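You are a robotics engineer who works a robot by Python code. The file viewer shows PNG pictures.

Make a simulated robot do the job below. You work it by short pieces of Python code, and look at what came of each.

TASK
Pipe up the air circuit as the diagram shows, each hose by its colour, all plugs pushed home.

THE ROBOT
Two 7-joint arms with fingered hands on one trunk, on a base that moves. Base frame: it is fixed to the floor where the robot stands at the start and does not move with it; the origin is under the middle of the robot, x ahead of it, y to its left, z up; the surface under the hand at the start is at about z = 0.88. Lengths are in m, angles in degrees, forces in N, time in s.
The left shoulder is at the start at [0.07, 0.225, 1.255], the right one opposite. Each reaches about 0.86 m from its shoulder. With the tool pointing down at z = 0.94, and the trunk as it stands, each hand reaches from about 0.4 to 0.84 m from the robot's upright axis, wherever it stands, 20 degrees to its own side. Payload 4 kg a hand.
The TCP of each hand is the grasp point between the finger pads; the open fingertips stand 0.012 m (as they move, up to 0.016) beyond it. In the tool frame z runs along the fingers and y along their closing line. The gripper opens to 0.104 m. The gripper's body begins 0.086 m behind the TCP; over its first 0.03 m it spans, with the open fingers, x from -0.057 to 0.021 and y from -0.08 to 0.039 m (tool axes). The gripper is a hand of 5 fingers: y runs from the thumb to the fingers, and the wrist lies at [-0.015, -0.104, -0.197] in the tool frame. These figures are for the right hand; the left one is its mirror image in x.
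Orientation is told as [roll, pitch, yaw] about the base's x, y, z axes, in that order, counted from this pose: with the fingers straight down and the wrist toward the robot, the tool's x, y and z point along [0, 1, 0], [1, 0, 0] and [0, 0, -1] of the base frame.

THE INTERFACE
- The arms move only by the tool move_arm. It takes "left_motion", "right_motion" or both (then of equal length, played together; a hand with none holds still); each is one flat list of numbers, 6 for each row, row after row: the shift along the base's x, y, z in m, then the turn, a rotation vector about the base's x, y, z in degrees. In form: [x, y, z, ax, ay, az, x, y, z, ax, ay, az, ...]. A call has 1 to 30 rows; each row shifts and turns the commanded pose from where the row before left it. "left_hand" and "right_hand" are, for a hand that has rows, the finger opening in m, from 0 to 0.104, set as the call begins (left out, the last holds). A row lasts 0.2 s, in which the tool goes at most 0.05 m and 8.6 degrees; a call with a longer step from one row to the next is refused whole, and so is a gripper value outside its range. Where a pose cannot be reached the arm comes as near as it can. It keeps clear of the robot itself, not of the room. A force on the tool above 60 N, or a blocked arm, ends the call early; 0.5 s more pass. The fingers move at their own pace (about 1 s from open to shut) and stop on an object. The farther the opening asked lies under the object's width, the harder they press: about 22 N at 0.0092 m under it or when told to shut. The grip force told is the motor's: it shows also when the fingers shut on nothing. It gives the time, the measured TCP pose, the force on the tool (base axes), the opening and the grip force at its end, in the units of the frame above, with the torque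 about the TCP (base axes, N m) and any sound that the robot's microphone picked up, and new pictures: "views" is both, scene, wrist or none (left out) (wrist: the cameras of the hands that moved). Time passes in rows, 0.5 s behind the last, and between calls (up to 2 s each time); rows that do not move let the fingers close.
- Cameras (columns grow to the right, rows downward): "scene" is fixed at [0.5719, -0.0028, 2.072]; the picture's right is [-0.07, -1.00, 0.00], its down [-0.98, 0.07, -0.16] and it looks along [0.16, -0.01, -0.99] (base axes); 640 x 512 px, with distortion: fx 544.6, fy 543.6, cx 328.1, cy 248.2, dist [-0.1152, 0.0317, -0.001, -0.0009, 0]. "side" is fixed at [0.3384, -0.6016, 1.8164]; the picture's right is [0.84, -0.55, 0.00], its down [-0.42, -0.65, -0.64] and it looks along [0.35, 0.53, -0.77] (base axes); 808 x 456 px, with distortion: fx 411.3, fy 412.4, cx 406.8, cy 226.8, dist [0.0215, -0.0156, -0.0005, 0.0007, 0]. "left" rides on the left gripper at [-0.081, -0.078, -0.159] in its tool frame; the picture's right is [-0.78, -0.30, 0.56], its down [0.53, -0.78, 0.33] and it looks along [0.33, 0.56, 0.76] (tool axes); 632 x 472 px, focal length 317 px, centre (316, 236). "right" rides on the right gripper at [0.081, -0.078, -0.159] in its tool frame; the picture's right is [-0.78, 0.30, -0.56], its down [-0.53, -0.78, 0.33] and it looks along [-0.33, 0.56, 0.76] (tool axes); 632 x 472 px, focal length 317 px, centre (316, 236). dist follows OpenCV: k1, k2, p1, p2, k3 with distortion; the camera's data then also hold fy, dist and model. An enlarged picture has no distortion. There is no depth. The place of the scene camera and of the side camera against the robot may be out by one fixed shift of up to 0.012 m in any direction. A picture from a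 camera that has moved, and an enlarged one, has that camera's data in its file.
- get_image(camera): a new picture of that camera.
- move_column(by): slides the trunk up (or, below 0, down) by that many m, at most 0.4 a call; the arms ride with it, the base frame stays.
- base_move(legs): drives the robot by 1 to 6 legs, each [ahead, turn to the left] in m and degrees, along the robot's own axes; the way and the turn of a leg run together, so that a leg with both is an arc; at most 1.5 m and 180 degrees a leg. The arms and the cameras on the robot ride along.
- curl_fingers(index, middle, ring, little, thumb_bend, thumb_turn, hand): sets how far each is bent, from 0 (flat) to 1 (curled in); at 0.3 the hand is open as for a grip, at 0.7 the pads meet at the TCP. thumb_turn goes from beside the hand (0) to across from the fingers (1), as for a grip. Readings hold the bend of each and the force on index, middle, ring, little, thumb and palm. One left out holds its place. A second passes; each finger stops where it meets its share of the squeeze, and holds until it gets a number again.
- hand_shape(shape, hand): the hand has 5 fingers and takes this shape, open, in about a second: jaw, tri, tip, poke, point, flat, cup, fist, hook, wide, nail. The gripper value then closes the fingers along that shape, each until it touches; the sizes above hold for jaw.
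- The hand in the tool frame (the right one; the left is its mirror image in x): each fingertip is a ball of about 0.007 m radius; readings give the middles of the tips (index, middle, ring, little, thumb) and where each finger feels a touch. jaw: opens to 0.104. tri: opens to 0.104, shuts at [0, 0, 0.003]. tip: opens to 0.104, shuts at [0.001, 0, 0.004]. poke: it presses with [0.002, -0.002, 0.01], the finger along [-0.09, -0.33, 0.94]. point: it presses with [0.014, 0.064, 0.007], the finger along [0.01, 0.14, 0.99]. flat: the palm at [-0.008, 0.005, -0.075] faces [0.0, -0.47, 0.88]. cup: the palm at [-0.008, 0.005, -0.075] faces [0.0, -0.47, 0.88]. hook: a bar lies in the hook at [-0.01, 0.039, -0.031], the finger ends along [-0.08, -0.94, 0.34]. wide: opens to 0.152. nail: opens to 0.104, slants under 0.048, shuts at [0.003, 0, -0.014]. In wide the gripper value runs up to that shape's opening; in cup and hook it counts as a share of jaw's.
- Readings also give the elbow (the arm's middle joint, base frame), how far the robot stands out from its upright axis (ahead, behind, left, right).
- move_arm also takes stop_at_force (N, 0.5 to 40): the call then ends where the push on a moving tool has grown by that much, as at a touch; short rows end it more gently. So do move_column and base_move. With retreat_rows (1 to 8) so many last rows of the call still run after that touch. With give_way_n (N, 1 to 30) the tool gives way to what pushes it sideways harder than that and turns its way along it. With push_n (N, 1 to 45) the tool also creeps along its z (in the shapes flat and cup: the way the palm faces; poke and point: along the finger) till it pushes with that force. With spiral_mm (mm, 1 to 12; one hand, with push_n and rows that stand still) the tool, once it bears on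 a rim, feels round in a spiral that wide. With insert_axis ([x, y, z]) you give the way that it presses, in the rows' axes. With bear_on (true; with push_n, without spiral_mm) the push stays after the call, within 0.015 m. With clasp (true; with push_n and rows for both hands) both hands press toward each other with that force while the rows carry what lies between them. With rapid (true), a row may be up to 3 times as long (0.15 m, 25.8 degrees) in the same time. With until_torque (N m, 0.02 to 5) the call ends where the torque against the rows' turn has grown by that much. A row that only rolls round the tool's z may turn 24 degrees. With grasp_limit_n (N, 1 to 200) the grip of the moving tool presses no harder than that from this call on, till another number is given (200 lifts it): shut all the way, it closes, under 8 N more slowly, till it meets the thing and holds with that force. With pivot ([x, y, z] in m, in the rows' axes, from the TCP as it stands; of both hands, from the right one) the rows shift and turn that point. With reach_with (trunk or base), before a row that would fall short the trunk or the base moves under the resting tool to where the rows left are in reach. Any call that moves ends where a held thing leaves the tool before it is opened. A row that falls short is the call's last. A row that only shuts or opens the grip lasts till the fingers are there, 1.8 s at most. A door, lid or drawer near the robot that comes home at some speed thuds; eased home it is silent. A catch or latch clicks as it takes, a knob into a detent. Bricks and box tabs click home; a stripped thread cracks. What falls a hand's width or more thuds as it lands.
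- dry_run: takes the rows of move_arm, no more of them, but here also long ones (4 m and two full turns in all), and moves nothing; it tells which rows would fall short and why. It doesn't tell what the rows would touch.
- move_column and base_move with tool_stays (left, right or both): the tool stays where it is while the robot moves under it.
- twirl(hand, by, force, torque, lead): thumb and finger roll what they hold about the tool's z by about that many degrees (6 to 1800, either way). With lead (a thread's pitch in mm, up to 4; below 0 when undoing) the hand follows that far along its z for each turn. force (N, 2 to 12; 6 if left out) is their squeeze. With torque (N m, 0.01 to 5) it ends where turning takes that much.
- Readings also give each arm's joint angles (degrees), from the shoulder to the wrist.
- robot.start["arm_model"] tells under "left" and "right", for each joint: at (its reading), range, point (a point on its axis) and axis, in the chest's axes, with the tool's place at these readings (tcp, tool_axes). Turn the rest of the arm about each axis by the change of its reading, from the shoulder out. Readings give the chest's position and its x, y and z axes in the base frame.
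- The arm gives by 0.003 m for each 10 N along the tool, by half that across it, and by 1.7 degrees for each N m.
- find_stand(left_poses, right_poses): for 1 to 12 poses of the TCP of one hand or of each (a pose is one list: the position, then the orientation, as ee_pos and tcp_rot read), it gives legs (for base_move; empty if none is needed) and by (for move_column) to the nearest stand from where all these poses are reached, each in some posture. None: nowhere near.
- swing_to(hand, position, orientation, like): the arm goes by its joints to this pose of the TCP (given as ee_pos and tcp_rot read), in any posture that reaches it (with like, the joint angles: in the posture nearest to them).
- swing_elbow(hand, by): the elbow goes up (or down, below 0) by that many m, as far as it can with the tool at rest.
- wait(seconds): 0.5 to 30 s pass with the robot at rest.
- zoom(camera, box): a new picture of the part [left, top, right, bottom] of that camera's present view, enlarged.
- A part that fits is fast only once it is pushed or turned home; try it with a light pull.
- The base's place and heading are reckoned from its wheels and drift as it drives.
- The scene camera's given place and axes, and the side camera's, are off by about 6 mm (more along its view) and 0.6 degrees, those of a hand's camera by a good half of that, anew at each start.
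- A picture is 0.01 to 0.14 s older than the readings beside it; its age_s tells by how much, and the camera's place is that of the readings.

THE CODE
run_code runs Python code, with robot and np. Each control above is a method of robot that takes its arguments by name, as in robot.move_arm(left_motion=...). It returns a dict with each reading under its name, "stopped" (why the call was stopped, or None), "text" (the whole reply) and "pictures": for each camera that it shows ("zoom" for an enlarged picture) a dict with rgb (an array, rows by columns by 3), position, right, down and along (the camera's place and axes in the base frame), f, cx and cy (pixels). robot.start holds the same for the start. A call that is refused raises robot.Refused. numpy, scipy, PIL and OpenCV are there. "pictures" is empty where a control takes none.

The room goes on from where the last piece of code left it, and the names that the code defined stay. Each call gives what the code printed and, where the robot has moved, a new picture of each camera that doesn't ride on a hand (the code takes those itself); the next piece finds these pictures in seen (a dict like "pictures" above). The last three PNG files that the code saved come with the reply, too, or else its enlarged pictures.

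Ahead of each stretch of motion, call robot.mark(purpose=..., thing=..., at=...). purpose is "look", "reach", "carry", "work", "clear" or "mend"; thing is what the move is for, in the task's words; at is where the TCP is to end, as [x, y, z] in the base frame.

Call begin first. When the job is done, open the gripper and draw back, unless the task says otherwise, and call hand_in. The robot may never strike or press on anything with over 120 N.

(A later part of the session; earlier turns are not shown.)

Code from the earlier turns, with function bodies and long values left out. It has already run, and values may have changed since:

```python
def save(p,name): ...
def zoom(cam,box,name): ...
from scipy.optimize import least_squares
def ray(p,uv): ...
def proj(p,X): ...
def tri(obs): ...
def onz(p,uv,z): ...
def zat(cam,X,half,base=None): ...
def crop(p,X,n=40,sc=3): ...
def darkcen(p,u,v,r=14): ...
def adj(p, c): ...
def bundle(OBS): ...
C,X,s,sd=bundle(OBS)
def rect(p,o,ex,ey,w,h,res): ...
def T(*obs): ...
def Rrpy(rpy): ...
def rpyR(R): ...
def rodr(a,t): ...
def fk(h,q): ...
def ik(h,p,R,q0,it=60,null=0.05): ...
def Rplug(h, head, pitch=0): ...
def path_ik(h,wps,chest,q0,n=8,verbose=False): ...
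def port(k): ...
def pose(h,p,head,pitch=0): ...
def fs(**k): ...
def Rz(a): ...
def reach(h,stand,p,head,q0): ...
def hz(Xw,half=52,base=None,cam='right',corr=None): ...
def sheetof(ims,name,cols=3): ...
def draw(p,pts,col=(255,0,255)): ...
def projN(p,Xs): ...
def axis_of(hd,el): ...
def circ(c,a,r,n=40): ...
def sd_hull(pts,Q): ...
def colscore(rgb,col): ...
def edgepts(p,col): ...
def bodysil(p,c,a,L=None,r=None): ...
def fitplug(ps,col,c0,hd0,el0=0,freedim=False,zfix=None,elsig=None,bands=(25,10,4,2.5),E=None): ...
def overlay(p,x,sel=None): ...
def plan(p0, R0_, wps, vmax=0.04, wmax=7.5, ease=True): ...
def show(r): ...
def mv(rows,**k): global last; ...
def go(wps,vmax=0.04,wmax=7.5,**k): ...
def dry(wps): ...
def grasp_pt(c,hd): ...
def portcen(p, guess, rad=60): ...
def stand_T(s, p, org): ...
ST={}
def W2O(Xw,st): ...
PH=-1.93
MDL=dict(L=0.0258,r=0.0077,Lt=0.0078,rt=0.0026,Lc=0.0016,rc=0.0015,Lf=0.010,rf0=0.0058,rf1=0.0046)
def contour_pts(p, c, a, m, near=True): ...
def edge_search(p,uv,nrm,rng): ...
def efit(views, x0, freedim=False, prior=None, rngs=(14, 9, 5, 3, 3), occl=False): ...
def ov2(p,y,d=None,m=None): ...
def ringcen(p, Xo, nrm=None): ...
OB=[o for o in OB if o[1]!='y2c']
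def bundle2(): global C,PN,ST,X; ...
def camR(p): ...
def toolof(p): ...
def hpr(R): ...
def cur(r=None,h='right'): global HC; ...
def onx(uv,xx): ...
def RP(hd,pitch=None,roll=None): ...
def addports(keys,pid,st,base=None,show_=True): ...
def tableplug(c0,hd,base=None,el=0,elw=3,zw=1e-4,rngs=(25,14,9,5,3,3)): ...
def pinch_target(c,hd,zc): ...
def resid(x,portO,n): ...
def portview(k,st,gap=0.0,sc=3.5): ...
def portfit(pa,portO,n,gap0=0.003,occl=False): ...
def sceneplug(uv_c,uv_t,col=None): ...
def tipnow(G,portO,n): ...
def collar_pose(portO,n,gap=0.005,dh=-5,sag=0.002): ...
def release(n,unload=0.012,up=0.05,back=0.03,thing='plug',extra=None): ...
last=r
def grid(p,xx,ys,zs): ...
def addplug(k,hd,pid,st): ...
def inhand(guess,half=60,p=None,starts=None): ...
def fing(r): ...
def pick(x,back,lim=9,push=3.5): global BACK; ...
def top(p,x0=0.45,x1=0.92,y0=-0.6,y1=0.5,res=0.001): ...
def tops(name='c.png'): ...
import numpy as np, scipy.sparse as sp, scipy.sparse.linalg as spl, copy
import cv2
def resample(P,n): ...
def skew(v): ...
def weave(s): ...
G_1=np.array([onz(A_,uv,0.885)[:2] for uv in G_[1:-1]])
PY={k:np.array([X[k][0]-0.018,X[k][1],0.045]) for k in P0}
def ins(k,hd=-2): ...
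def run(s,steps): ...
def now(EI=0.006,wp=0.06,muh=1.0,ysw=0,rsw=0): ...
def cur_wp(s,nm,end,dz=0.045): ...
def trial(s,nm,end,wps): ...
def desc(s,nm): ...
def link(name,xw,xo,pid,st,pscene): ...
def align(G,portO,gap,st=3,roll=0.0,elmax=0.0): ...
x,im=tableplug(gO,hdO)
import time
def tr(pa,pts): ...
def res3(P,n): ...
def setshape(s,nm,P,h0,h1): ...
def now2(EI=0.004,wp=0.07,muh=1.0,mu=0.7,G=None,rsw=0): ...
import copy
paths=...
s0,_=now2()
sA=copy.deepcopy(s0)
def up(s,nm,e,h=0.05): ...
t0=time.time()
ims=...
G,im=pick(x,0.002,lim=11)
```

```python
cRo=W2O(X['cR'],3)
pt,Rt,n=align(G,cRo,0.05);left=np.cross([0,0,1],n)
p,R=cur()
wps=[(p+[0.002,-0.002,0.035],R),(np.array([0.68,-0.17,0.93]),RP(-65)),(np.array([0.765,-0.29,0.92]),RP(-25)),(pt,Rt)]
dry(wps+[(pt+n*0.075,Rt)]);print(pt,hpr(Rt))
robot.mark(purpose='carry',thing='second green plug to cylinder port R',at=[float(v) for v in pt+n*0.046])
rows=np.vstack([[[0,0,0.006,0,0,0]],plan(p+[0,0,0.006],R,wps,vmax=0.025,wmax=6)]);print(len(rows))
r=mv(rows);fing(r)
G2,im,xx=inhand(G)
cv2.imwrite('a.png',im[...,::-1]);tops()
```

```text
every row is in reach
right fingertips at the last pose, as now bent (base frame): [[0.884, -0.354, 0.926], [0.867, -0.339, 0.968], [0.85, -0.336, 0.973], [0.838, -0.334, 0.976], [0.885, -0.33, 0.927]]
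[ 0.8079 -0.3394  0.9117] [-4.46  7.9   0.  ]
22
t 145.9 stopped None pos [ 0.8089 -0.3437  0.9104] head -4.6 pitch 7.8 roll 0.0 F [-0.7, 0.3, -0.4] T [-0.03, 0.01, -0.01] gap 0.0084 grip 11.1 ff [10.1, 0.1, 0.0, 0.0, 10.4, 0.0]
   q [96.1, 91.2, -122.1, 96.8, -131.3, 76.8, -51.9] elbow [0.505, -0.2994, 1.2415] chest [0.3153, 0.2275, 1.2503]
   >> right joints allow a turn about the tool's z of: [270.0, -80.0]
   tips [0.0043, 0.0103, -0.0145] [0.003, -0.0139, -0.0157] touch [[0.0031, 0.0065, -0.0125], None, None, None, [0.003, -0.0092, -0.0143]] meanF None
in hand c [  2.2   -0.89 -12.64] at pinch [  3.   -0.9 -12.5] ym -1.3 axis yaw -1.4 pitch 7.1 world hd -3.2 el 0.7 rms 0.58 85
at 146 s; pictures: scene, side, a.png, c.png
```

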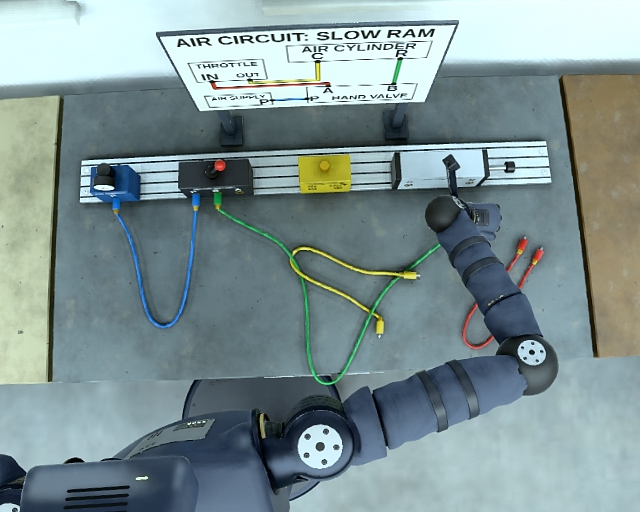

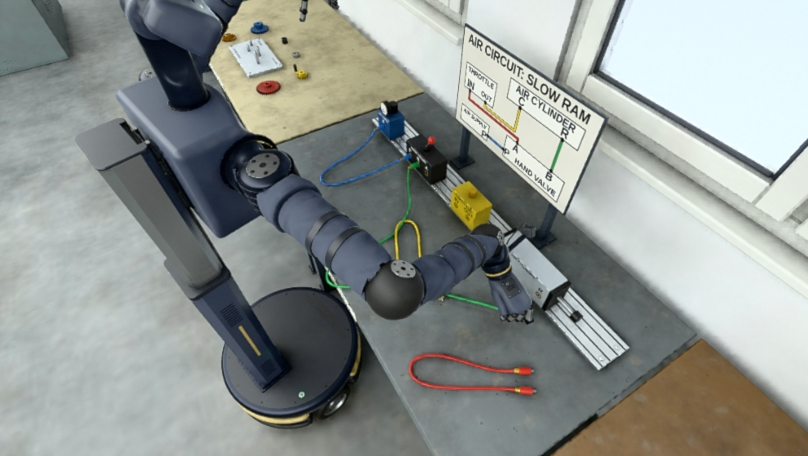

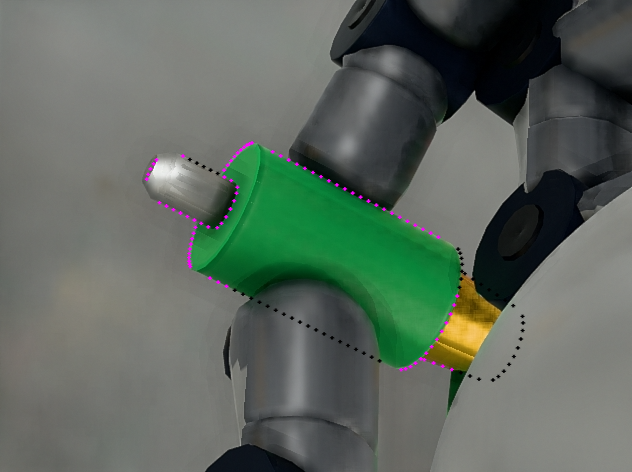

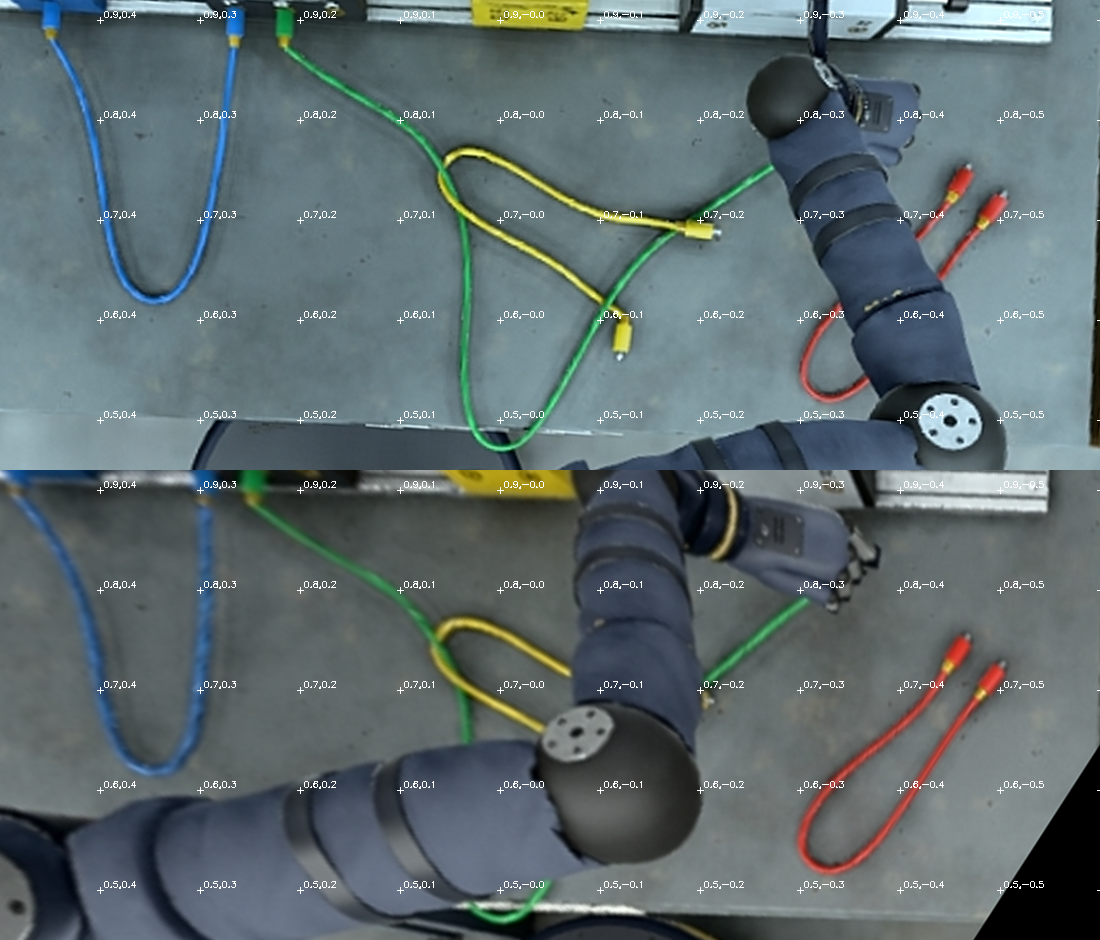

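```python
cur()
old={k:np.array(X[k]) for k in X}
ims=addports(['cR'],'p12',3)
bundle2()
print({k:((X[k]-old[k])*1000).round(1) for k in X});print(ST)
p=zoom('scene',[270,220,460,400],'b')
sheetof(ims+[HC['rgb']],'a.png',2)
```

```text
cR [295.8 252.3] [6.66 9.99 1.14] 1.07
rms 0.49 max 2.2 right [ 1.69  0.85 -0.36] [ 0.398 -0.128  0.278] sd [0.55 0.51 0.88] [0.1   0.089 0.11 ]
stand 1 [-1.4381 -3.1263] -0.121
stand 2 [-3.7561 -3.495 ] -0.129
stand 3 [-3.527  -6.5765] 0.1
  pose p8 [0.02 0.12 0.01] [-0.009  0.002 -0.005]
  pose p9 [ 0.37  0.32 -0.22] [-0.024  0.023 -0.018]
  pose right0 [-0.03 -0.03 -0.  ] [ 0.012 -0.017  0.028]
outliers []
{'b1c': array([-0.6, -0.8,  0. ]), 'b1t': array([0., 0., 0.]), 'b2c': array([-0.6, -0.8,  0.1]), 'b2t': array([0., 0., 0.]), 'cC': array([-0.7, -0.1, -0.3]), 'cR': array([-0.7,  0.1, -0.3]), 'g1c': array([-0.6, -0. ,  0. ]), 'g1t': array([0., 0., 0.]), 'g2c': array([-0.5, -0. ,  0.1]), 'g2t': array([0., 0., 0.]), 'r1c': array([-0.5,  0.2,  0. ]), 'r1t': array([0., 0., 0.]), 'r2c': array([-0.5,  0.2,  0. ]), 'r2t': array([0., 0., 0.]), 'sP': array([-1. , -1. , -0.2]), 'tI': array([-0.8, -0.4, -0.2]), 'tO': array([-0.8, -0.3, -0.3]), 'vA': array([-0.9, -0.6, -0.3]), 'vB': array([-0.9, -0.7, -0.3]), 'vP': array([-0.9, -0.7, -0.2]), 'y1c': array([-0.4, -0.3,  0.1]), 'y1t': array([0., 0., 0.]), 'y2c': array([0., 0., 0.]), 'y2t': array([0., 0., 0.]), 'g1c_b': array([-0.5, -0.3,  0.1])}
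{1: array([-0.0014, -0.0031, -0.0021]), 2: array([-0.0038, -0.0035, -0.0023]), 3: array([-0.0035, -0.0066,  0.0017])}
at 146 s; pictures: b.png, a.png
```

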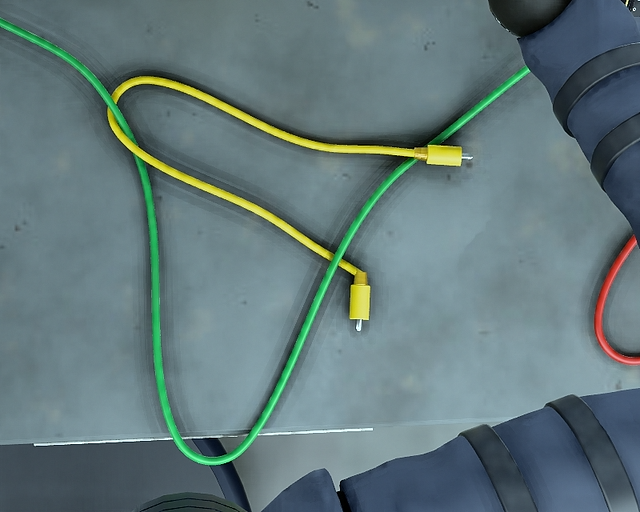

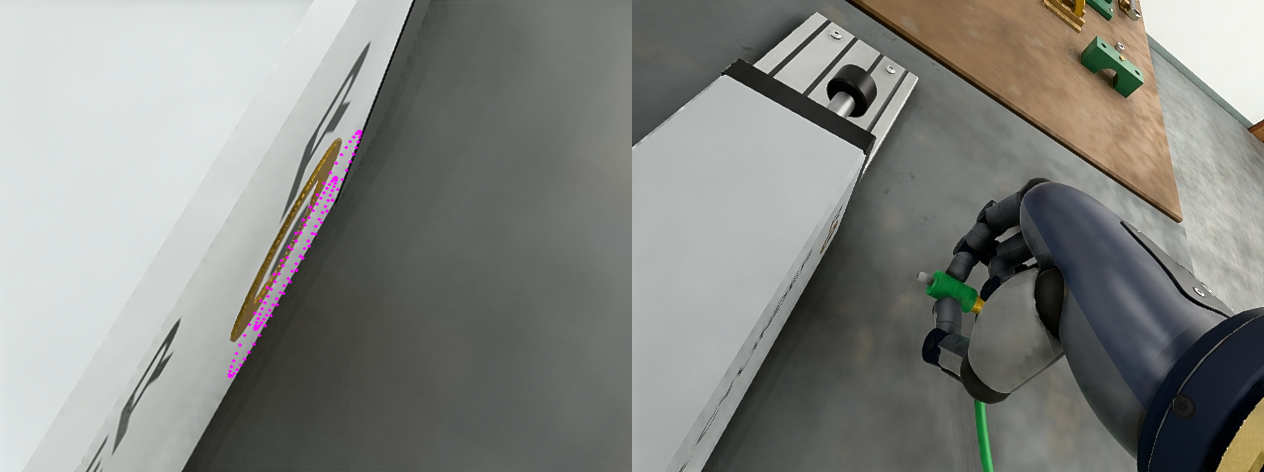

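```python
bad=OB.pop();pz=bad[2]
bundle2();print({k:((X[k]-old[k])*1000).round(1) for k in PY})
rgb=pz['rgb'].astype(float);m=((rgb[...,0]-rgb[...,2])>45).astype(np.uint8)
ys,xs=np.nonzero(m);hull=cv2.convexHull(np.stack([xs,ys],1).astype(np.int32));Mo=cv2.moments(hull);uv=np.array([Mo['m10'],Mo['m01']])/Mo['m00']
pa=adj(pz,C['right']);cRo=W2O(X['cR'],3)
print(uv,proj(pa,cRo),(onz(pa,uv,cRo[2])-cRo)*1000)
im=np.ascontiguousarray(pz['rgb'].astype(np.uint8)).copy()
cv2.polylines(im,[np.round(projN(pa,circ(cRo,n,0.00935))*8).astype(np.int32)],True,(255,0,255),1,cv2.LINE_AA,3);cv2.polylines(im,[hull],True,(0,255,0),1)
cv2.imwrite('a.png',im[...,::-1])
ps=zat('side',cur()[0]+[-0.03,0.02,0.01],45);cv2.imwrite('b.png',ps['rgb'][...,::-1].astype(np.uint8))
```

```text
rms 0.47 max 2.0 right [ 1.3   0.68 -0.9 ] [ 0.414 -0.074  0.307] sd [0.53 0.52 0.85] [0.103 0.088 0.116]
stand 1 [-0.8055 -2.7415] -0.103
stand 2 [-3.1273 -2.8555] -0.105
stand 3 [-3.3368 -6.1136] 0.16
  pose p8 [0.02 0.2  0.02] [-0.014  0.003 -0.008]
  pose p9 [ 0.16 -0.01 -0.15] [ 0.005  0.011 -0.01 ]
  pose right0 [-0.01 -0.03 -0.01] [ 0.022 -0.016  0.034]
outliers []
{'sP': array([-0.,  0., -0.]), 'vP': array([-0.,  0., -0.]), 'vB': array([-0.,  0., -0.]), 'vA': array([-0.,  0., -0.]), 'tI': array([-0.,  0., -0.]), 'tO': array([-0.,  0., -0.]), 'cC': array([-0.,  0., -0.]), 'cR': array([-0.,  0., -0.])}
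[285.4886 239.0077] [314.5156 236.5151] [1.9573 1.2612 0.    ]
at 146 s; pictures: a.png, b.png
```

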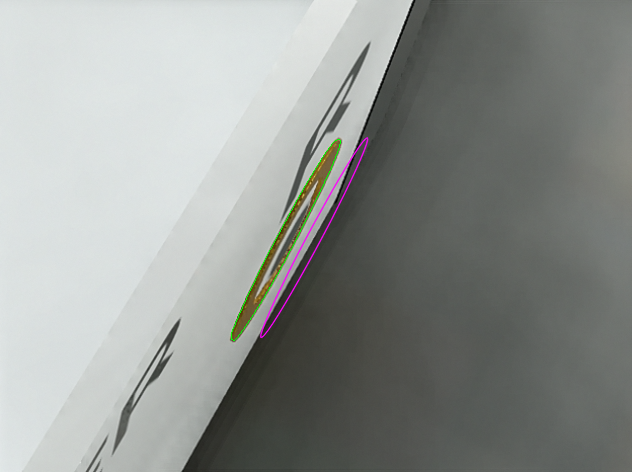

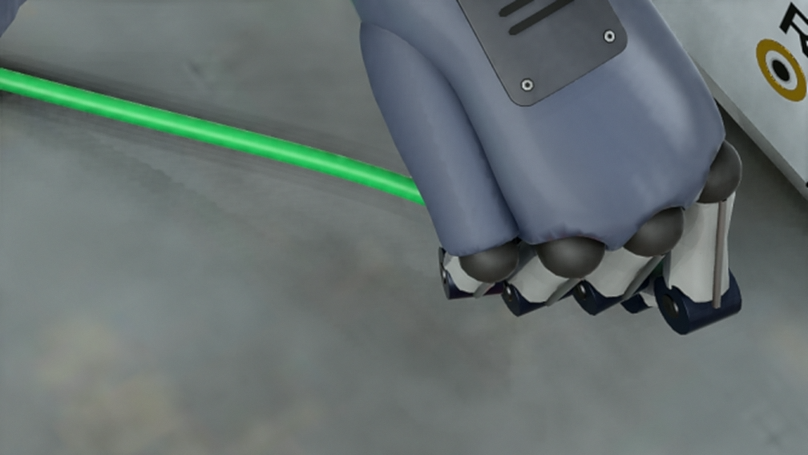

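```python
OB.append(('right','cR',pz,uv,1.0,'p12',3));bundle2();print({k:((X[k]-old[k])*1000).round(1) for k in PY})
pa=adj(pz,C['right']);cRo=W2O(X['cR'],3);print((onz(pa,uv,cRo[2])-cRo)*1000);cRo=onz(pa,uv,cRo[2])
G2,im,xx=inhand(G2)
pt,Rt,n=align(G2,cRo,0.004);left=np.cross([0,0,1],n);print(pt,hpr(Rt))
r=go([(pt,Rt)],vmax=0.015)
G3,im,xx=inhand(G2);d=resid(xx,cRo,n)
cv2.imwrite('a.png',im[...,::-1]);a,b=portview('cR',3,0.013,2.2);sheetof([a,b],'b.png',2)
```

```text
rms 0.50 max 2.3 right [ 1.61  1.06 -0.65] [ 0.437 -0.133  0.235] sd [0.53 0.52 0.83] [0.1   0.09  0.113]
stand 1 [-1.696  -2.6631] -0.126
stand 2 [-4.1436 -3.2241] -0.106
stand 3 [-3.9815 -6.2923] 0.11
  pose p8 [0.05 0.09 0.03] [-0.007  0.005 -0.004]
  pose p9 [ 0.12  0.38 -0.28] [-0.028  0.006 -0.014]
  pose right0 [ 0.01 -0.05 -0.04] [ 0.016 -0.007  0.035]
outliers []
{'sP': array([-1.3, -0.2, -0.2]), 'vP': array([-1.1, -0.1, -0.2]), 'vB': array([-1.1, -0. , -0.2]), 'vA': array([-1. ,  0. , -0.2]), 'tI': array([-0.8,  0.1, -0.2]), 'tO': array([-0.7,  0.1, -0.2]), 'cC': array([-0.5,  0.2, -0.2]), 'cR': array([-0.3,  0.3, -0.2])}
[0.7837 0.5029 0.    ]
in hand c [  1.77  -0.88 -12.35] at pinch [  3.   -0.9 -12.2] ym -1.3 axis yaw -1.4 pitch 7.3 world hd -3.2 el 0.5 rms 0.60 86
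[ 0.8559 -0.3397  0.913 ] [-3.47  7.32 -0.  ]
t 147.3 stopped None pos [ 0.8559 -0.3387  0.9129] head -3.7 pitch 7.3 roll -0.2 F [-1.1, -0.4, -1.4] T [0.02, 0.03, -0.02] gap 0.0084 grip 11.4 ff [10.1, 0.1, 0.1, 0.1, 10.4, 0.1]
   q [94.7, 83.2, -120.8, 87.7, -126.6, 75.0, -54.5] elbow [0.5456, -0.2903, 1.2423] chest [0.3154, 0.2274, 1.2503]
   >> right joints allow a turn about the tool's z of: [100.0, -70.0]
in hand c [  1.88  -1.   -12.52] at pinch [  3.   -1.  -12.4] ym -1.3 axis yaw -1.5 pitch 7.3 world hd -2.2 el -0.1 rms 0.68 65
tip from port: along -6.3 left 0.6 up 0.6 | heading err -0.2 el -0.1
at 147 s; pictures: scene, side, a.png, b.png
```

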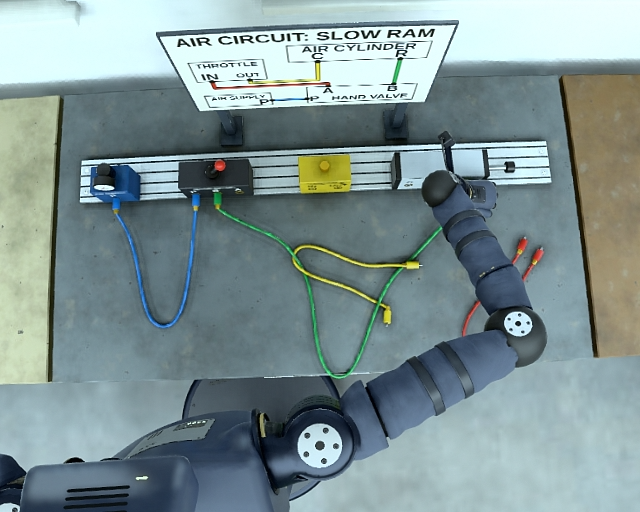

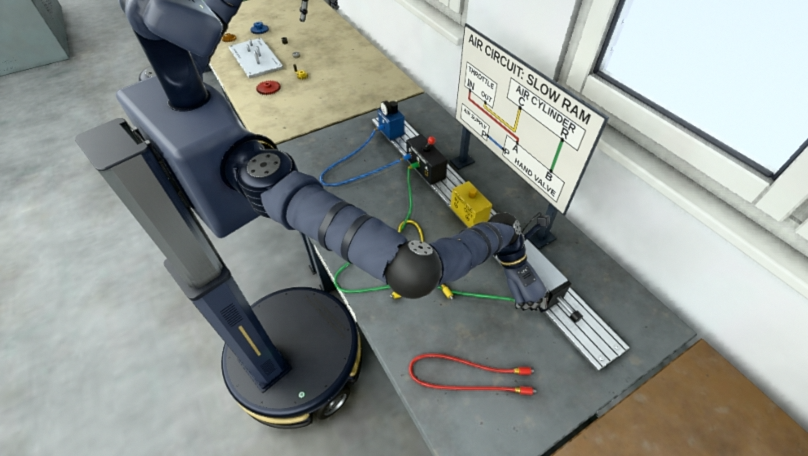

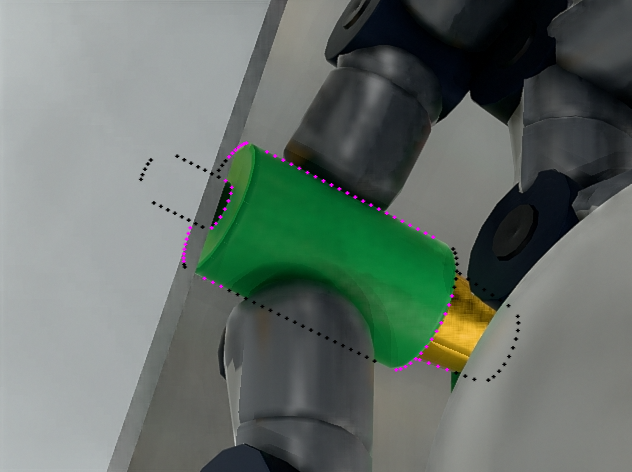

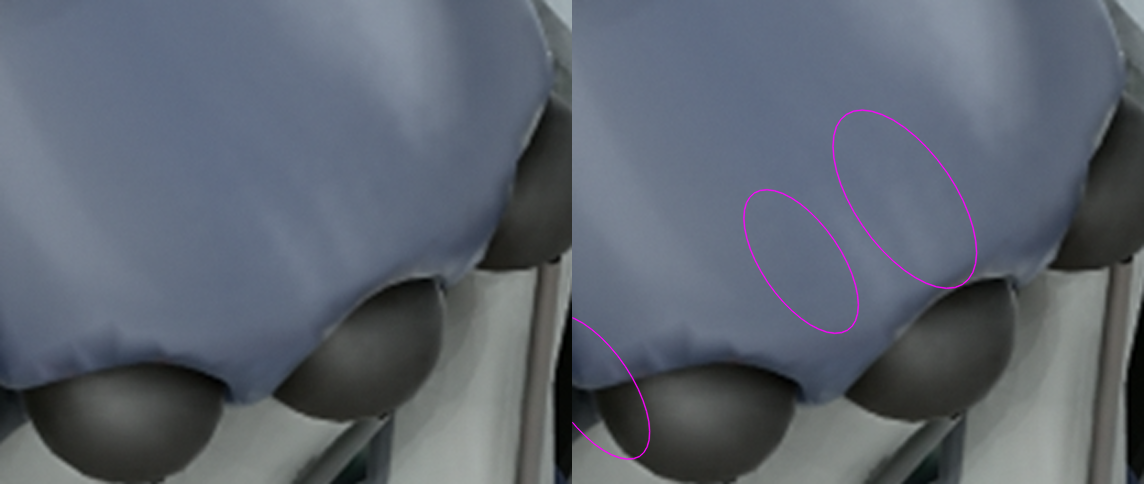

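```python
p,R=cur()
robot.mark(purpose='work',thing='green plug into cylinder port R',at=[float(v) for v in p+n*0.016])
corr=-left*0.0006+np.array([0,0,-0.0005])
rows=[list(n*0.003+corr)+[0,0,0]]+[list(n*0.003)+[0,0,0]]*5
r=mv(rows,stop_at_force=13,grasp_limit_n=13);fing(r)
tipnow(G3,cRo,n)
pz=hz(cRo-n*0.018,half=60,base=HC)
x,im=portfit(adj(pz,C['right']),cRo,n,0.004,occl=True)
cv2.imwrite('a.png',im[...,::-1])
```

```text
t 148.9 stopped None pos [ 0.8667 -0.3429  0.9127] head -4.1 pitch 7.2 roll -0.1 F [-10.4, -2.0, -0.3] T [-0.01, -0.11, -0.06] gap 0.0085 grip 13.3 ff [12.6, 0.0, 0.1, 0.0, 10.9, 0.0]
   q [93.7, 80.6, -120.6, 83.8, -125.0, 73.8, -55.3] elbow [0.5594, -0.2812, 1.2432] chest [0.3139, 0.2269, 1.2494]
   >> right joints allow a turn about the tool's z of: [80.0, -70.0]
   tips [0.0043, 0.0103, -0.0145] [0.0003, -0.0128, -0.0148] touch [[0.0034, 0.0063, -0.0137], None, None, None, [0.0013, -0.008, -0.0147]] meanF None
tip (if unslipped) along 4.6 left -4.5 up 0.1
code42:11: RuntimeWarning: divide by zero encountered in divide
  sc=e/dat[0][2].sum()
tip from port: along 2.7 left -0.2 up -0.0 | heading err 1.1 el -0.9
gap 6.1 mm rms 0.74 7
at 149 s; pictures: scene, side, a.png
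```

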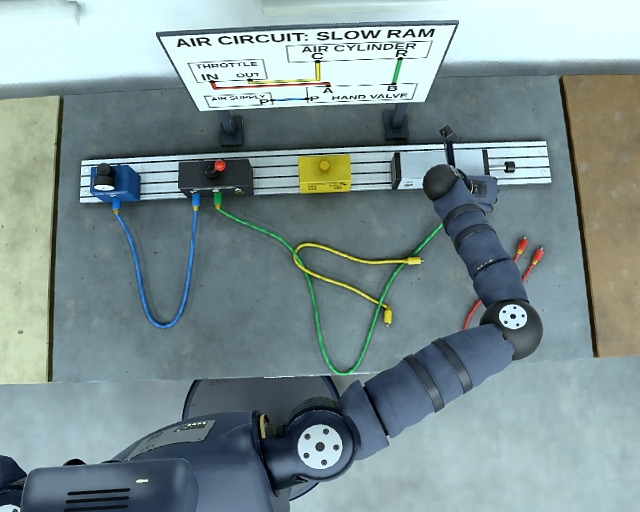

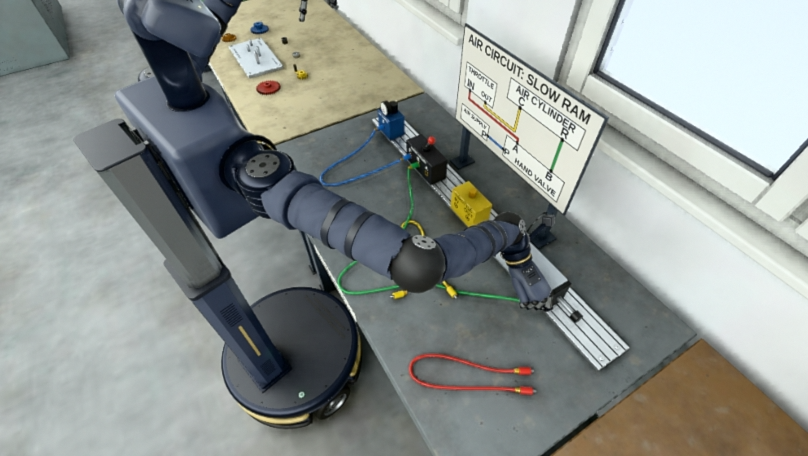

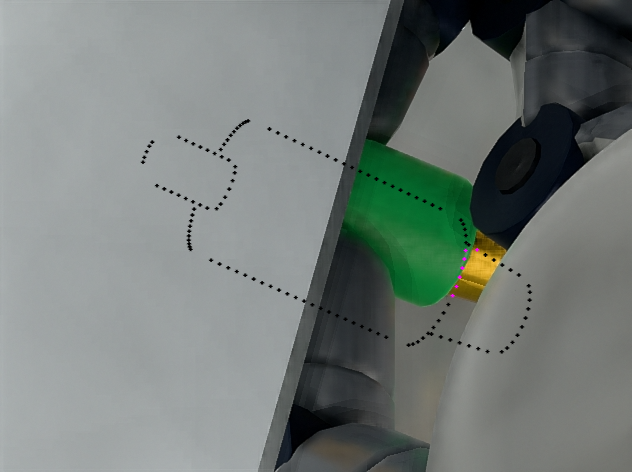

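```python
tp,tR=cur()
pz=hz(tp+tR@np.array([0.002,0,-0.014]),half=60,base=HC);pa=adj(pz,C['right'])
def draw_plug(pa,c,a,im,col):
    for s_,rr in ((-0.0129,0.0075),(0.0129,0.0075),(-0.0232,0.0045),(0.0216,0.0015)):
        cv2.polylines(im,[np.round(projN(pa,circ(c+a*s_,a,rr))*8).astype(np.int32)],True,col,1,cv2.LINE_AA,3)
im=np.ascontiguousarray(pz['rgb'].astype(np.uint8)).copy();im0=im.copy()
draw_plug(pa,tp+tR@G3[0],tR@G3[1],im,(255,0,255))
cv2.polylines(im,[np.round(projN(pa,circ(cRo,n,0.00935))*8).astype(np.int32)],True,(255,255,0),1,cv2.LINE_AA,3)
sheetof([im0,im,HC['rgb']],'a.png',3)
ps=zat('scene',X['cR']-[0.02,0,0],40);pss=zat('side',X['cR']-[0.02,0,0],40)
sheetof([ps['rgb'],pss['rgb']],'b.png',2)
print(last['text'])
```

```text
time_s: 148.9
left_ee_pos: [0.8027, 0.5909, 1.2761]
left_tcp_rot: [0.0, -0.1, 11.3]
left_force: [0.2, 0.5, -0.1]
left_ft_torque: [0.03, 0.0, 0.01]
left_finger_gap: 0.1036
left_finger_force: 0.0
left_shape: jaw
left_bend: [0.3, 0.3, 0.3, 0.3, 0.3, 0.97]
left_finger forces: [0.0, 0.1, 0.0, 0.0, 0.1, 0.0]
left_fingertips: [[-0.0067, 0.0575, 0.0031], [0.011, 0.0591, 0.0047], [0.0278, 0.0603, 0.0005], [0.0424, 0.057, -0.0189], [0.0006, -0.0592, 0.0016]]
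left_joint angles: [90.0, 47.4, -47.3, 100.5, 67.9, -106.6, 40.6]
left_elbow: [0.5246, 0.7368, 1.2641]
right_ee_pos: [0.8667, -0.3429, 0.9127]
right_tcp_rot: [7.2, 0.1, -94.1]
right_force: [-10.4, -2.0, -0.3]
right_ft_torque: [-0.01, -0.11, -0.06]
right_finger_gap: 0.0085
right_finger_force: 13.3
right_shape: nail
right_bend: [0.74, 1.0, 1.0, 1.0, 0.5, 1.0]
right_finger forces: [12.6, 0.0, 0.1, 0.0, 10.9, 0.0]
right_fingertips: [[0.0043, 0.0103, -0.0145], [-0.0089, -0.0015, -0.0571], [-0.0246, -0.0048, -0.0652], [-0.0369, -0.0063, -0.071], [0.0003, -0.0128, -0.0148]]
right_touch: [[0.0034, 0.0063, -0.0137], -, -, -, [0.0013, -0.008, -0.0147]]
right_joint angles: [93.7, 80.6, -120.6, 83.8, -125.0, 73.8, -55.3]
right_elbow: [0.5594, -0.2812, 1.2432]
right joints allow a turn about the tool's z of: [80.0, -70.0]
trunk travel left (down, up): [-0.745, 0.195]
robot x, y, heading: [0.3135, 0.2273, 11.2]
stands out: [0.625, 0.27, 0.539, 0.722]
chest position: [0.3139, 0.2269, 1.2494]
chest axes: [[0.9807, 0.1957, 0.0018], [-0.1957, 0.9807, 0.0], [-0.0017, -0.0003, 1.0]]
at 149 s; pictures: a.png, b.png
```

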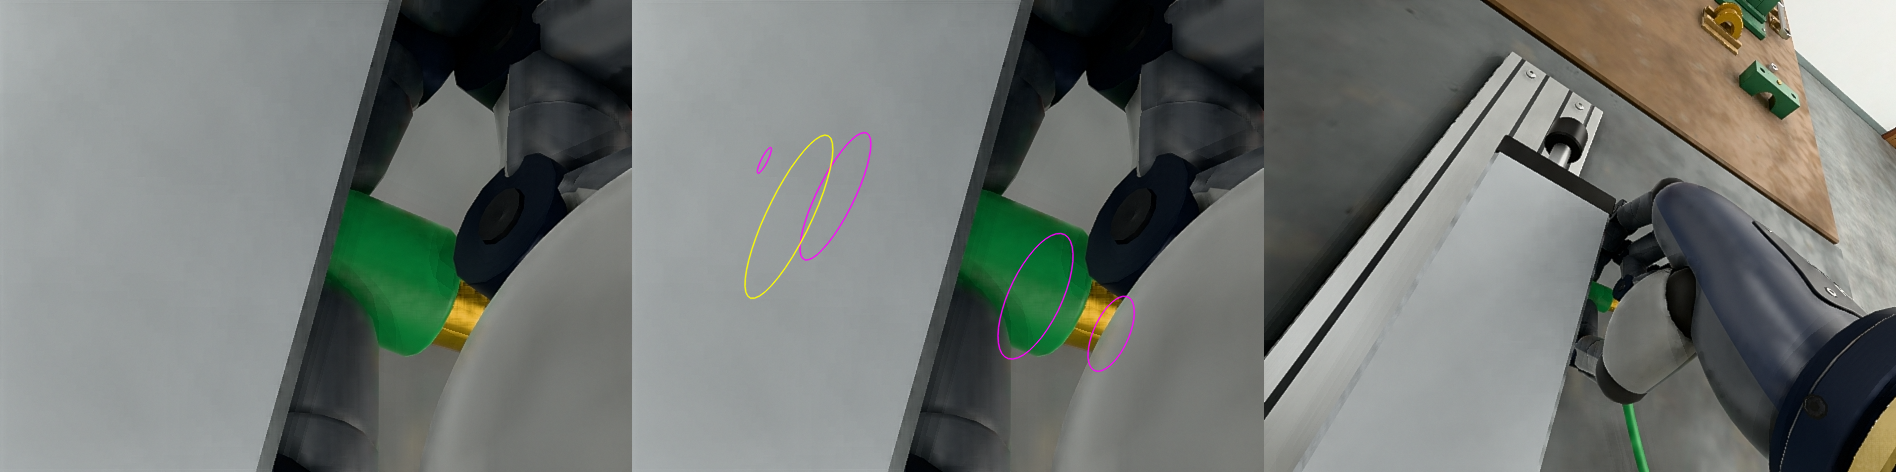

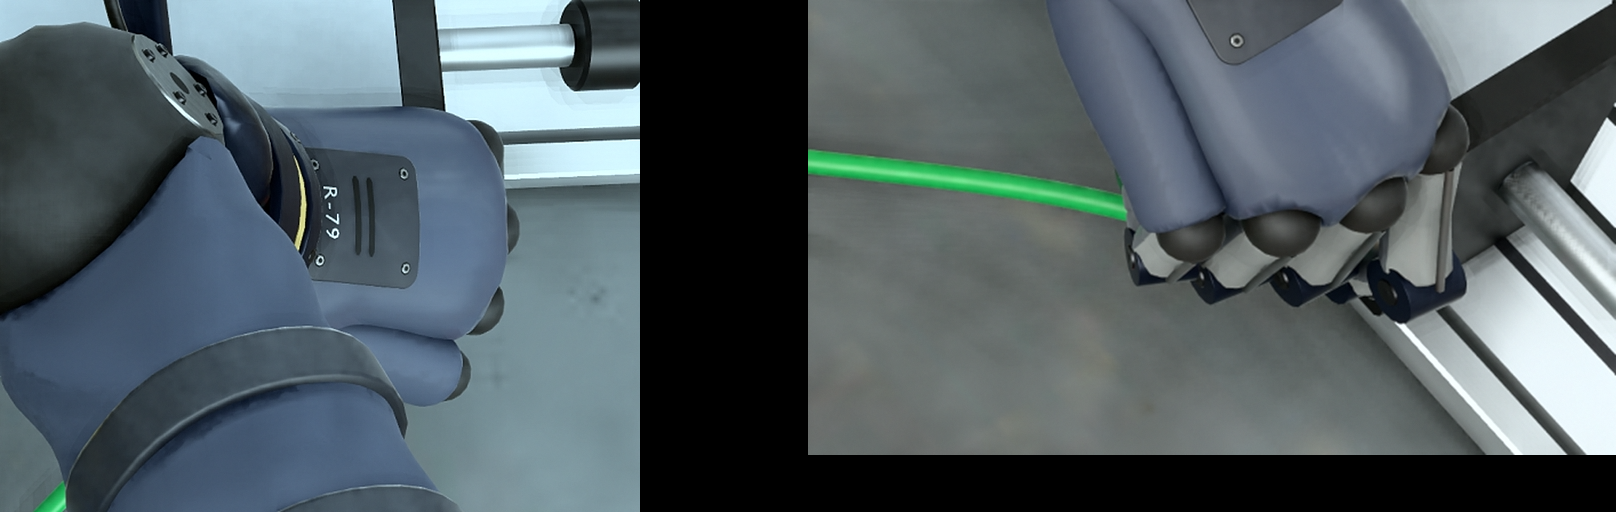

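```python
from scipy.spatial import ConvexHull
def greenmask(rgb,col='g'):
    r,g,b=[rgb[...,i].astype(float) for i in range(3)]
    return {'g':(g>r*1.6)&(g>b*1.3)&(g>40),'y':(g>b*1.8)&(g>r*0.86)&(g>50),'r':(r>g*2.2)&(r>b*2.2)&(r>50)}[col]
m=greenmask(pz['rgb']).astype(np.uint8);cs,_=cv2.findContours(m,cv2.RETR_EXTERNAL,cv2.CHAIN_APPROX_NONE);cn=max(cs,key=len)[:,0].astype(float)
sel=((cn[:,0]>356)&(cn[:,0]<445)&(cn[:,1]<240))|((cn[:,0]>385)&(cn[:,1]>275));pts=cn[sel]
def sil(c,a): 
    q=np.vstack([projN(pa,circ(c+a*s_,a,0.00752)) for s_ in(-0.0129,0.0129)]);return ConvexHull(q).equations
def f(z):
    a=axis_of(z[3],z[4]);E=sil(z[:3],a);dd=(pts@E[:,:2].T+E[:,2]).max(1)
    c=tR.T@(z[:3]-tp);aa=tR.T@a;q=c+aa/aa[0]*(0.003-c[0])
    return np.concatenate([(dd+0.5)/4,[(q[1]+0.0005)/0.0005,(q[2]+0.0135)/0.001,z[4]/3]])
for h0 in(-2,8):
    s_=least_squares(f,list(tp+tR@G3[0])+[h0,0],x_scale=[1e-3]*3+[2,2]);resid(s_.x,cRo,n);print(np.sqrt(np.mean(s_.fun**2)),(tR.T@(s_.x[:3]-tp)*1000).round(1))
im=im0.copy();draw_plug(pa,s_.x[:3],axis_of(*s_.x[3:]),im,(255,0,255));cv2.polylines(im,[np.round(projN(pa,circ(cRo,n,0.00935))*8).astype(np.int32)],True,(255,255,0),1,cv2.LINE_AA,3);cv2.imwrite('a.png',im[...,::-1])
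```

```text
tip from port: along 1.6 left -3.0 up 0.5 | heading err 5.3 el 2.2
0.20819262675914765 [ -1.   -0.2 -12.4]
tip from port: along 1.6 left -3.0 up 0.5 | heading err 5.3 el 2.2
0.20819262675681202 [ -1.   -0.2 -12.4]
at 149 s; pictures: a.png
```

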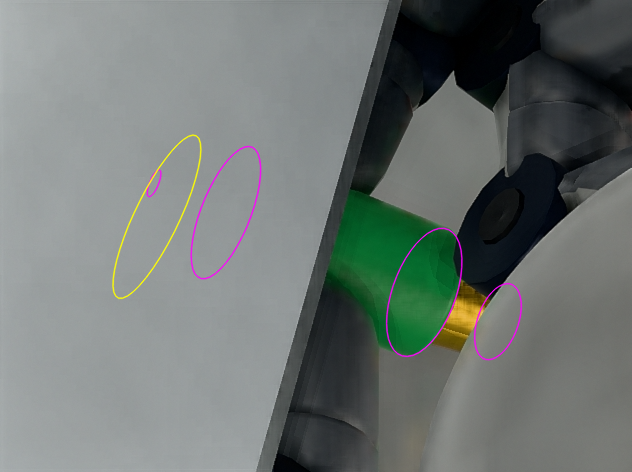

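```python
def plugvis(pz,G,portO,n,col='g',selfun=None):
    global pa,pts,tp,tR
    tp,tR=toolof(pz) if False else cur();pa=adj(pz,C['right'])
    m=greenmask(pz['rgb'],col).astype(np.uint8);cs,_=cv2.findContours(m,cv2.RETR_EXTERNAL,cv2.CHAIN_APPROX_NONE);cn=max(cs,key=len)[:,0].astype(float)
    pts=cn[selfun(cn)]
    s_=least_squares(f,list(tp+tR@G[0])+[PH,0],x_scale=[1e-3]*3+[2,2]);resid(s_.x,portO,n);print('rms',np.sqrt(np.mean(s_.fun**2)).round(2),(tR.T@(s_.x[:3]-tp)*1000).round(1))
    im=np.ascontiguousarray(pz['rgb'].astype(np.uint8)).copy();draw_plug(pa,s_.x[:3],axis_of(*s_.x[3:]),im,(255,0,255));cv2.polylines(im,[np.round(projN(pa,circ(portO,n,0.00935))*8).astype(np.int32)],True,(255,255,0),1,cv2.LINE_AA,3)
    for q in pts: im[int(q[1]),int(q[0])]=255
    return s_.x,im
r=mv([list(-n*0.002+left*0.0015)+[0,0,0],list(left*0.0015)+[0,0,0],[0]*6,[0]*6]);fing(r)
tipnow(G3,cRo,n);tp,tR=cur()
pz=hz(tp+tR@np.array([0.002,0,-0.014]),half=60,base=HC)
x,im=plugvis(pz,G3,cRo,n,selfun=lambda cn:((cn[:,0]>366)&(cn[:,0]<440)&(cn[:,1]<240))|((cn[:,0]>388)&(cn[:,1]>280)))
cv2.imwrite('a.png',im[...,::-1])
```

```text
t 150.0 stopped None pos [ 0.8666 -0.341   0.9141] head -4.1 pitch 7.2 roll -0.1 F [-7.7, -3.1, -1.0] T [0.02, -0.09, -0.03] gap 0.0085 grip 12.9 ff [13.1, 0.0, 0.1, 0.0, 9.2, 0.0]
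   q [93.9, 80.9, -120.5, 84.6, -125.3, 74.4, -55.0] elbow [0.5609, -0.2826, 1.2448] chest [0.3152, 0.2265, 1.249]
   >> right joints allow a turn about the tool's z of: [90.0, -70.0]
   tips [0.004, 0.0108, -0.0136] [0.0015, -0.0126, -0.0153] touch [[0.0038, 0.0071, -0.0122], None, None, None, [0.0023, -0.008, -0.0144]] meanF [-7.35, -3.24, -0.54]
tip (if unslipped) along 4.7 left -2.2 up 0.7
tip from port: along 2.8 left -2.1 up 1.2 | heading err 0.5 el 0.6
rms 0.16 [  0.   -0.6 -13. ]
at 150 s; pictures: scene, side, a.png
```

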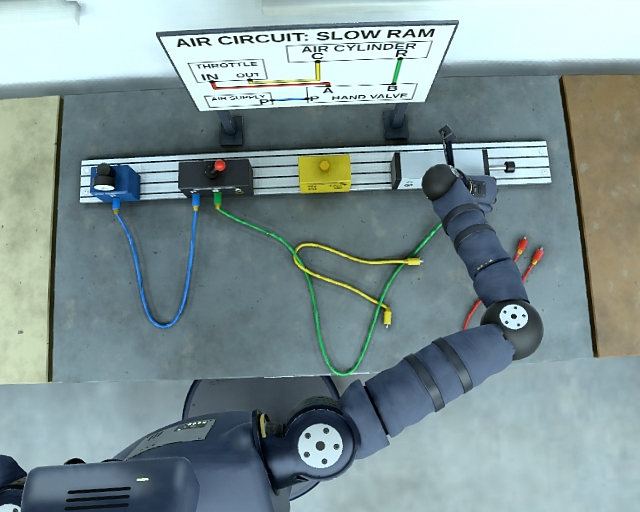

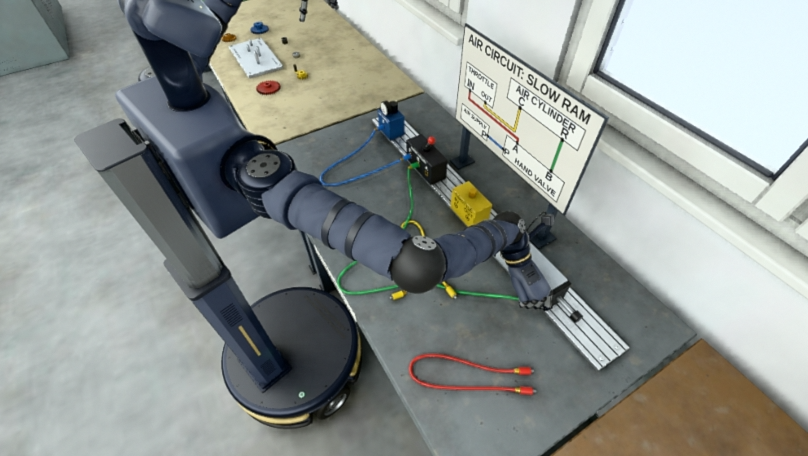

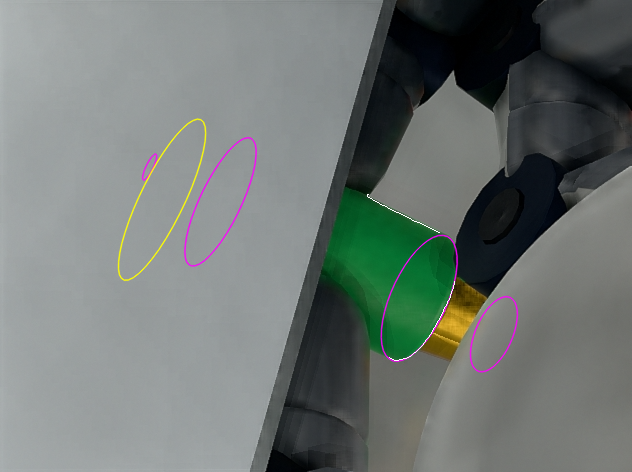

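```python
r=mv([list(n*0.003-np.array([0,0,0.0003]))+[0,0,0]]*2+[list(n*0.002)+[0,0,0]]+[[0]*6]*2,grasp_limit_n=14);fing(r)
tipnow(G3,cRo,n);tp,tR=cur()
pz=hz(tp+tR@np.array([0.002,0,-0.014]),half=60,base=HC)
cv2.imwrite('b.png',pz['rgb'][...,::-1].astype(np.uint8))
try:
    x,im=plugvis(pz,G3,cRo,n,selfun=lambda cn:((cn[:,0]>cn[:,0].max()-60)&(cn[:,0]<cn[:,0].max()-15)&(cn[:,1]<240))|((cn[:,0]>cn[:,0].max()-55)&(cn[:,1]>285)))
    cv2.imwrite('a.png',im[...,::-1])
except Exception as e: print(e)
```

```text
t 151.1 stopped None pos [ 0.8723 -0.3424  0.9124] head -4.2 pitch 7.2 roll 0.0 F [-12.9, -3.0, 1.1] T [-0.04, -0.2, -0.05] gap 0.008 grip 14.0 ff [14.9, 0.0, 0.1, 0.1, 10.3, 0.0]
   q [93.3, 79.5, -120.3, 82.7, -124.5, 73.8, -55.3] elbow [0.5676, -0.2799, 1.2407] chest [0.3141, 0.227, 1.2507]
   >> right joints allow a turn about the tool's z of: [80.0, -70.0]
   tips [0.0058, 0.0107, -0.0129] [0.0026, -0.0127, -0.0156] touch [[0.0056, 0.0064, -0.012], None, None, None, [0.003, -0.0078, -0.0131]] meanF [-12.77, -2.74, 0.58]
tip (if unslipped) along 10.2 left -1.7 up -0.1
tip from port: along 5.0 left -2.6 up -1.1 | heading err -4.0 el -5.8
rms 0.72 [ -3.   -1.2 -14.3]
at 151 s; pictures: scene, side, b.png, a.png
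```

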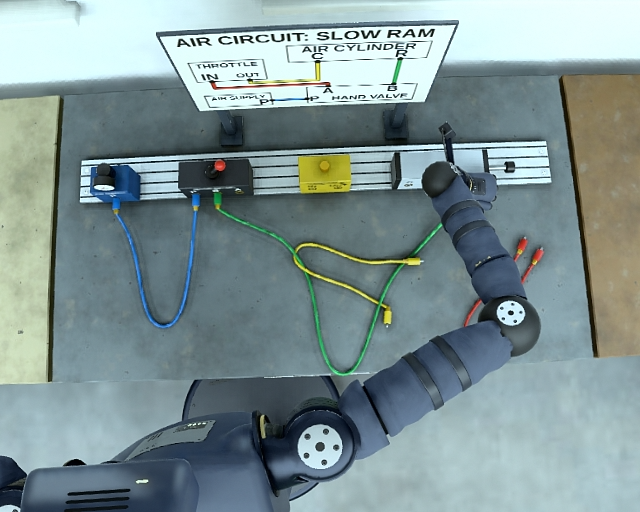

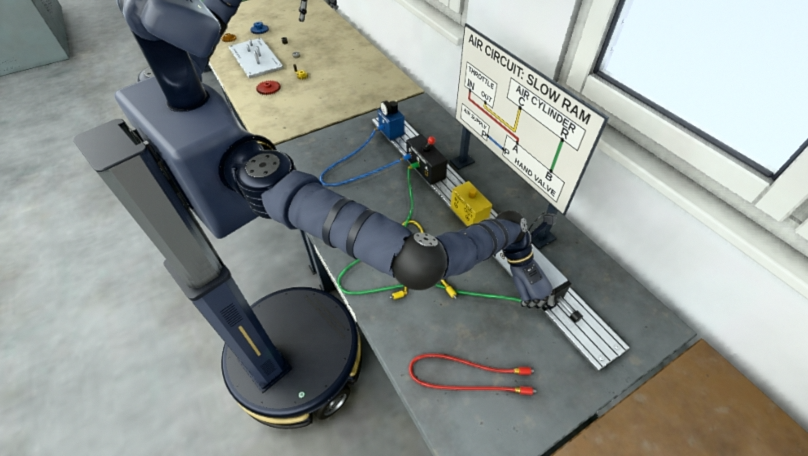

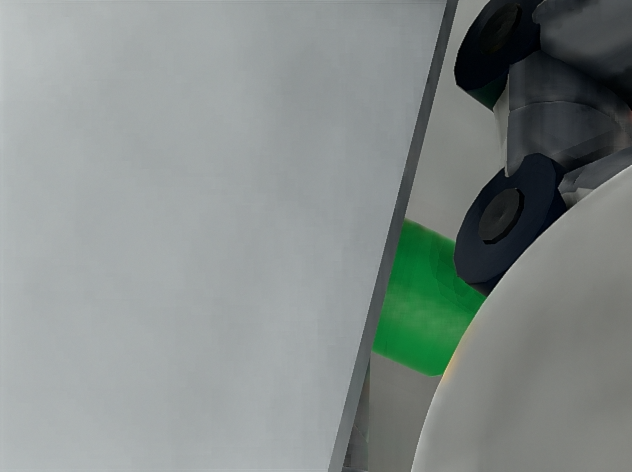

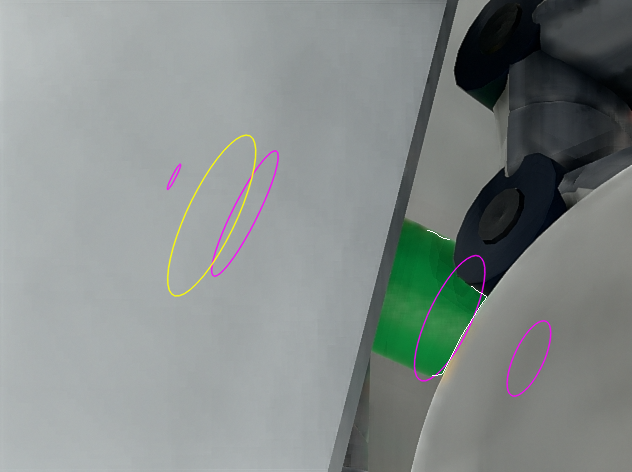

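```python
cR2=cRo-left*0.0015
pc,Rc=collar_pose(cR2,n,gap=0.0045,dh=-2,sag=0.001)
r=mv([list(-n*0.0035)+[0,0,0]]*2);fing(r)
p,R=cur()
r=mv(np.vstack([np.zeros((2,6)),plan(p,R,[(pc,Rc)],vmax=0.01)]),right_hand=0.020);fing(r)
tp,tR=cur();pz=hz(cR2-n*0.022,half=60,base=HC)
x,im=portfit(adj(pz,C['right']),cR2,n,0.0045)
rear=x[:3]-axis_of(x[3],x[4])*MDL['L']/2;print('rear in tool',(tR.T@(rear-tp)*1000).round(1))
cv2.imwrite('a.png',im[...,::-1])
```

```text
t 152.0 stopped None pos [ 0.8668 -0.3427  0.9124] head -4.7 pitch 7.1 roll -0.1 F [-9.1, -4.9, -2.6] T [0.14, -0.19, -0.49] gap 0.0077 grip 13.7 ff [27.4, 0.0, 0.1, 0.0, 10.6, 0.0]
   q [93.4, 80.6, -120.2, 84.0, -124.9, 74.3, -54.8] elbow [0.5648, -0.2792, 1.2428] chest [0.3136, 0.2255, 1.2496]
   >> right joints allow a turn about the tool's z of: [90.0, -70.0]
   tips [0.0094, 0.0097, -0.0127] [0.0059, -0.0134, -0.0145] touch [[0.0202, 0.0278, -0.0175], None, None, None, [0.0074, -0.0082, -0.0139]] meanF None
t 155.7 stopped None pos [ 0.8473 -0.3401  0.9088] head -3.5 pitch 8.4 roll -0.4 F [-0.3, 1.0, 0.8] T [-0.04, -0.01, 0.01] gap 0.0207 grip 0.1 ff [0.1, 0.0, 0.0, 0.0, 0.0, 0.0]
   q [93.0, 85.0, -119.9, 89.9, -128.5, 73.9, -52.8] elbow [0.5401, -0.2875, 1.2418] chest [0.3169, 0.2275, 1.25]
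   >> right joints allow a turn about the tool's z of: [110.0, -80.0]
   tips [0.0025, 0.018, -0.014] [0.0021, -0.018, -0.0147] touch None meanF None
tip from port: along 1.4 left 0.1 up 0.1 | heading err -3.7 el 5.3
gap 7.3 mm rms 0.55 80
rear in tool [  5.7  -1.  -13.2]
at 156 s; pictures: scene, side, a.png
```

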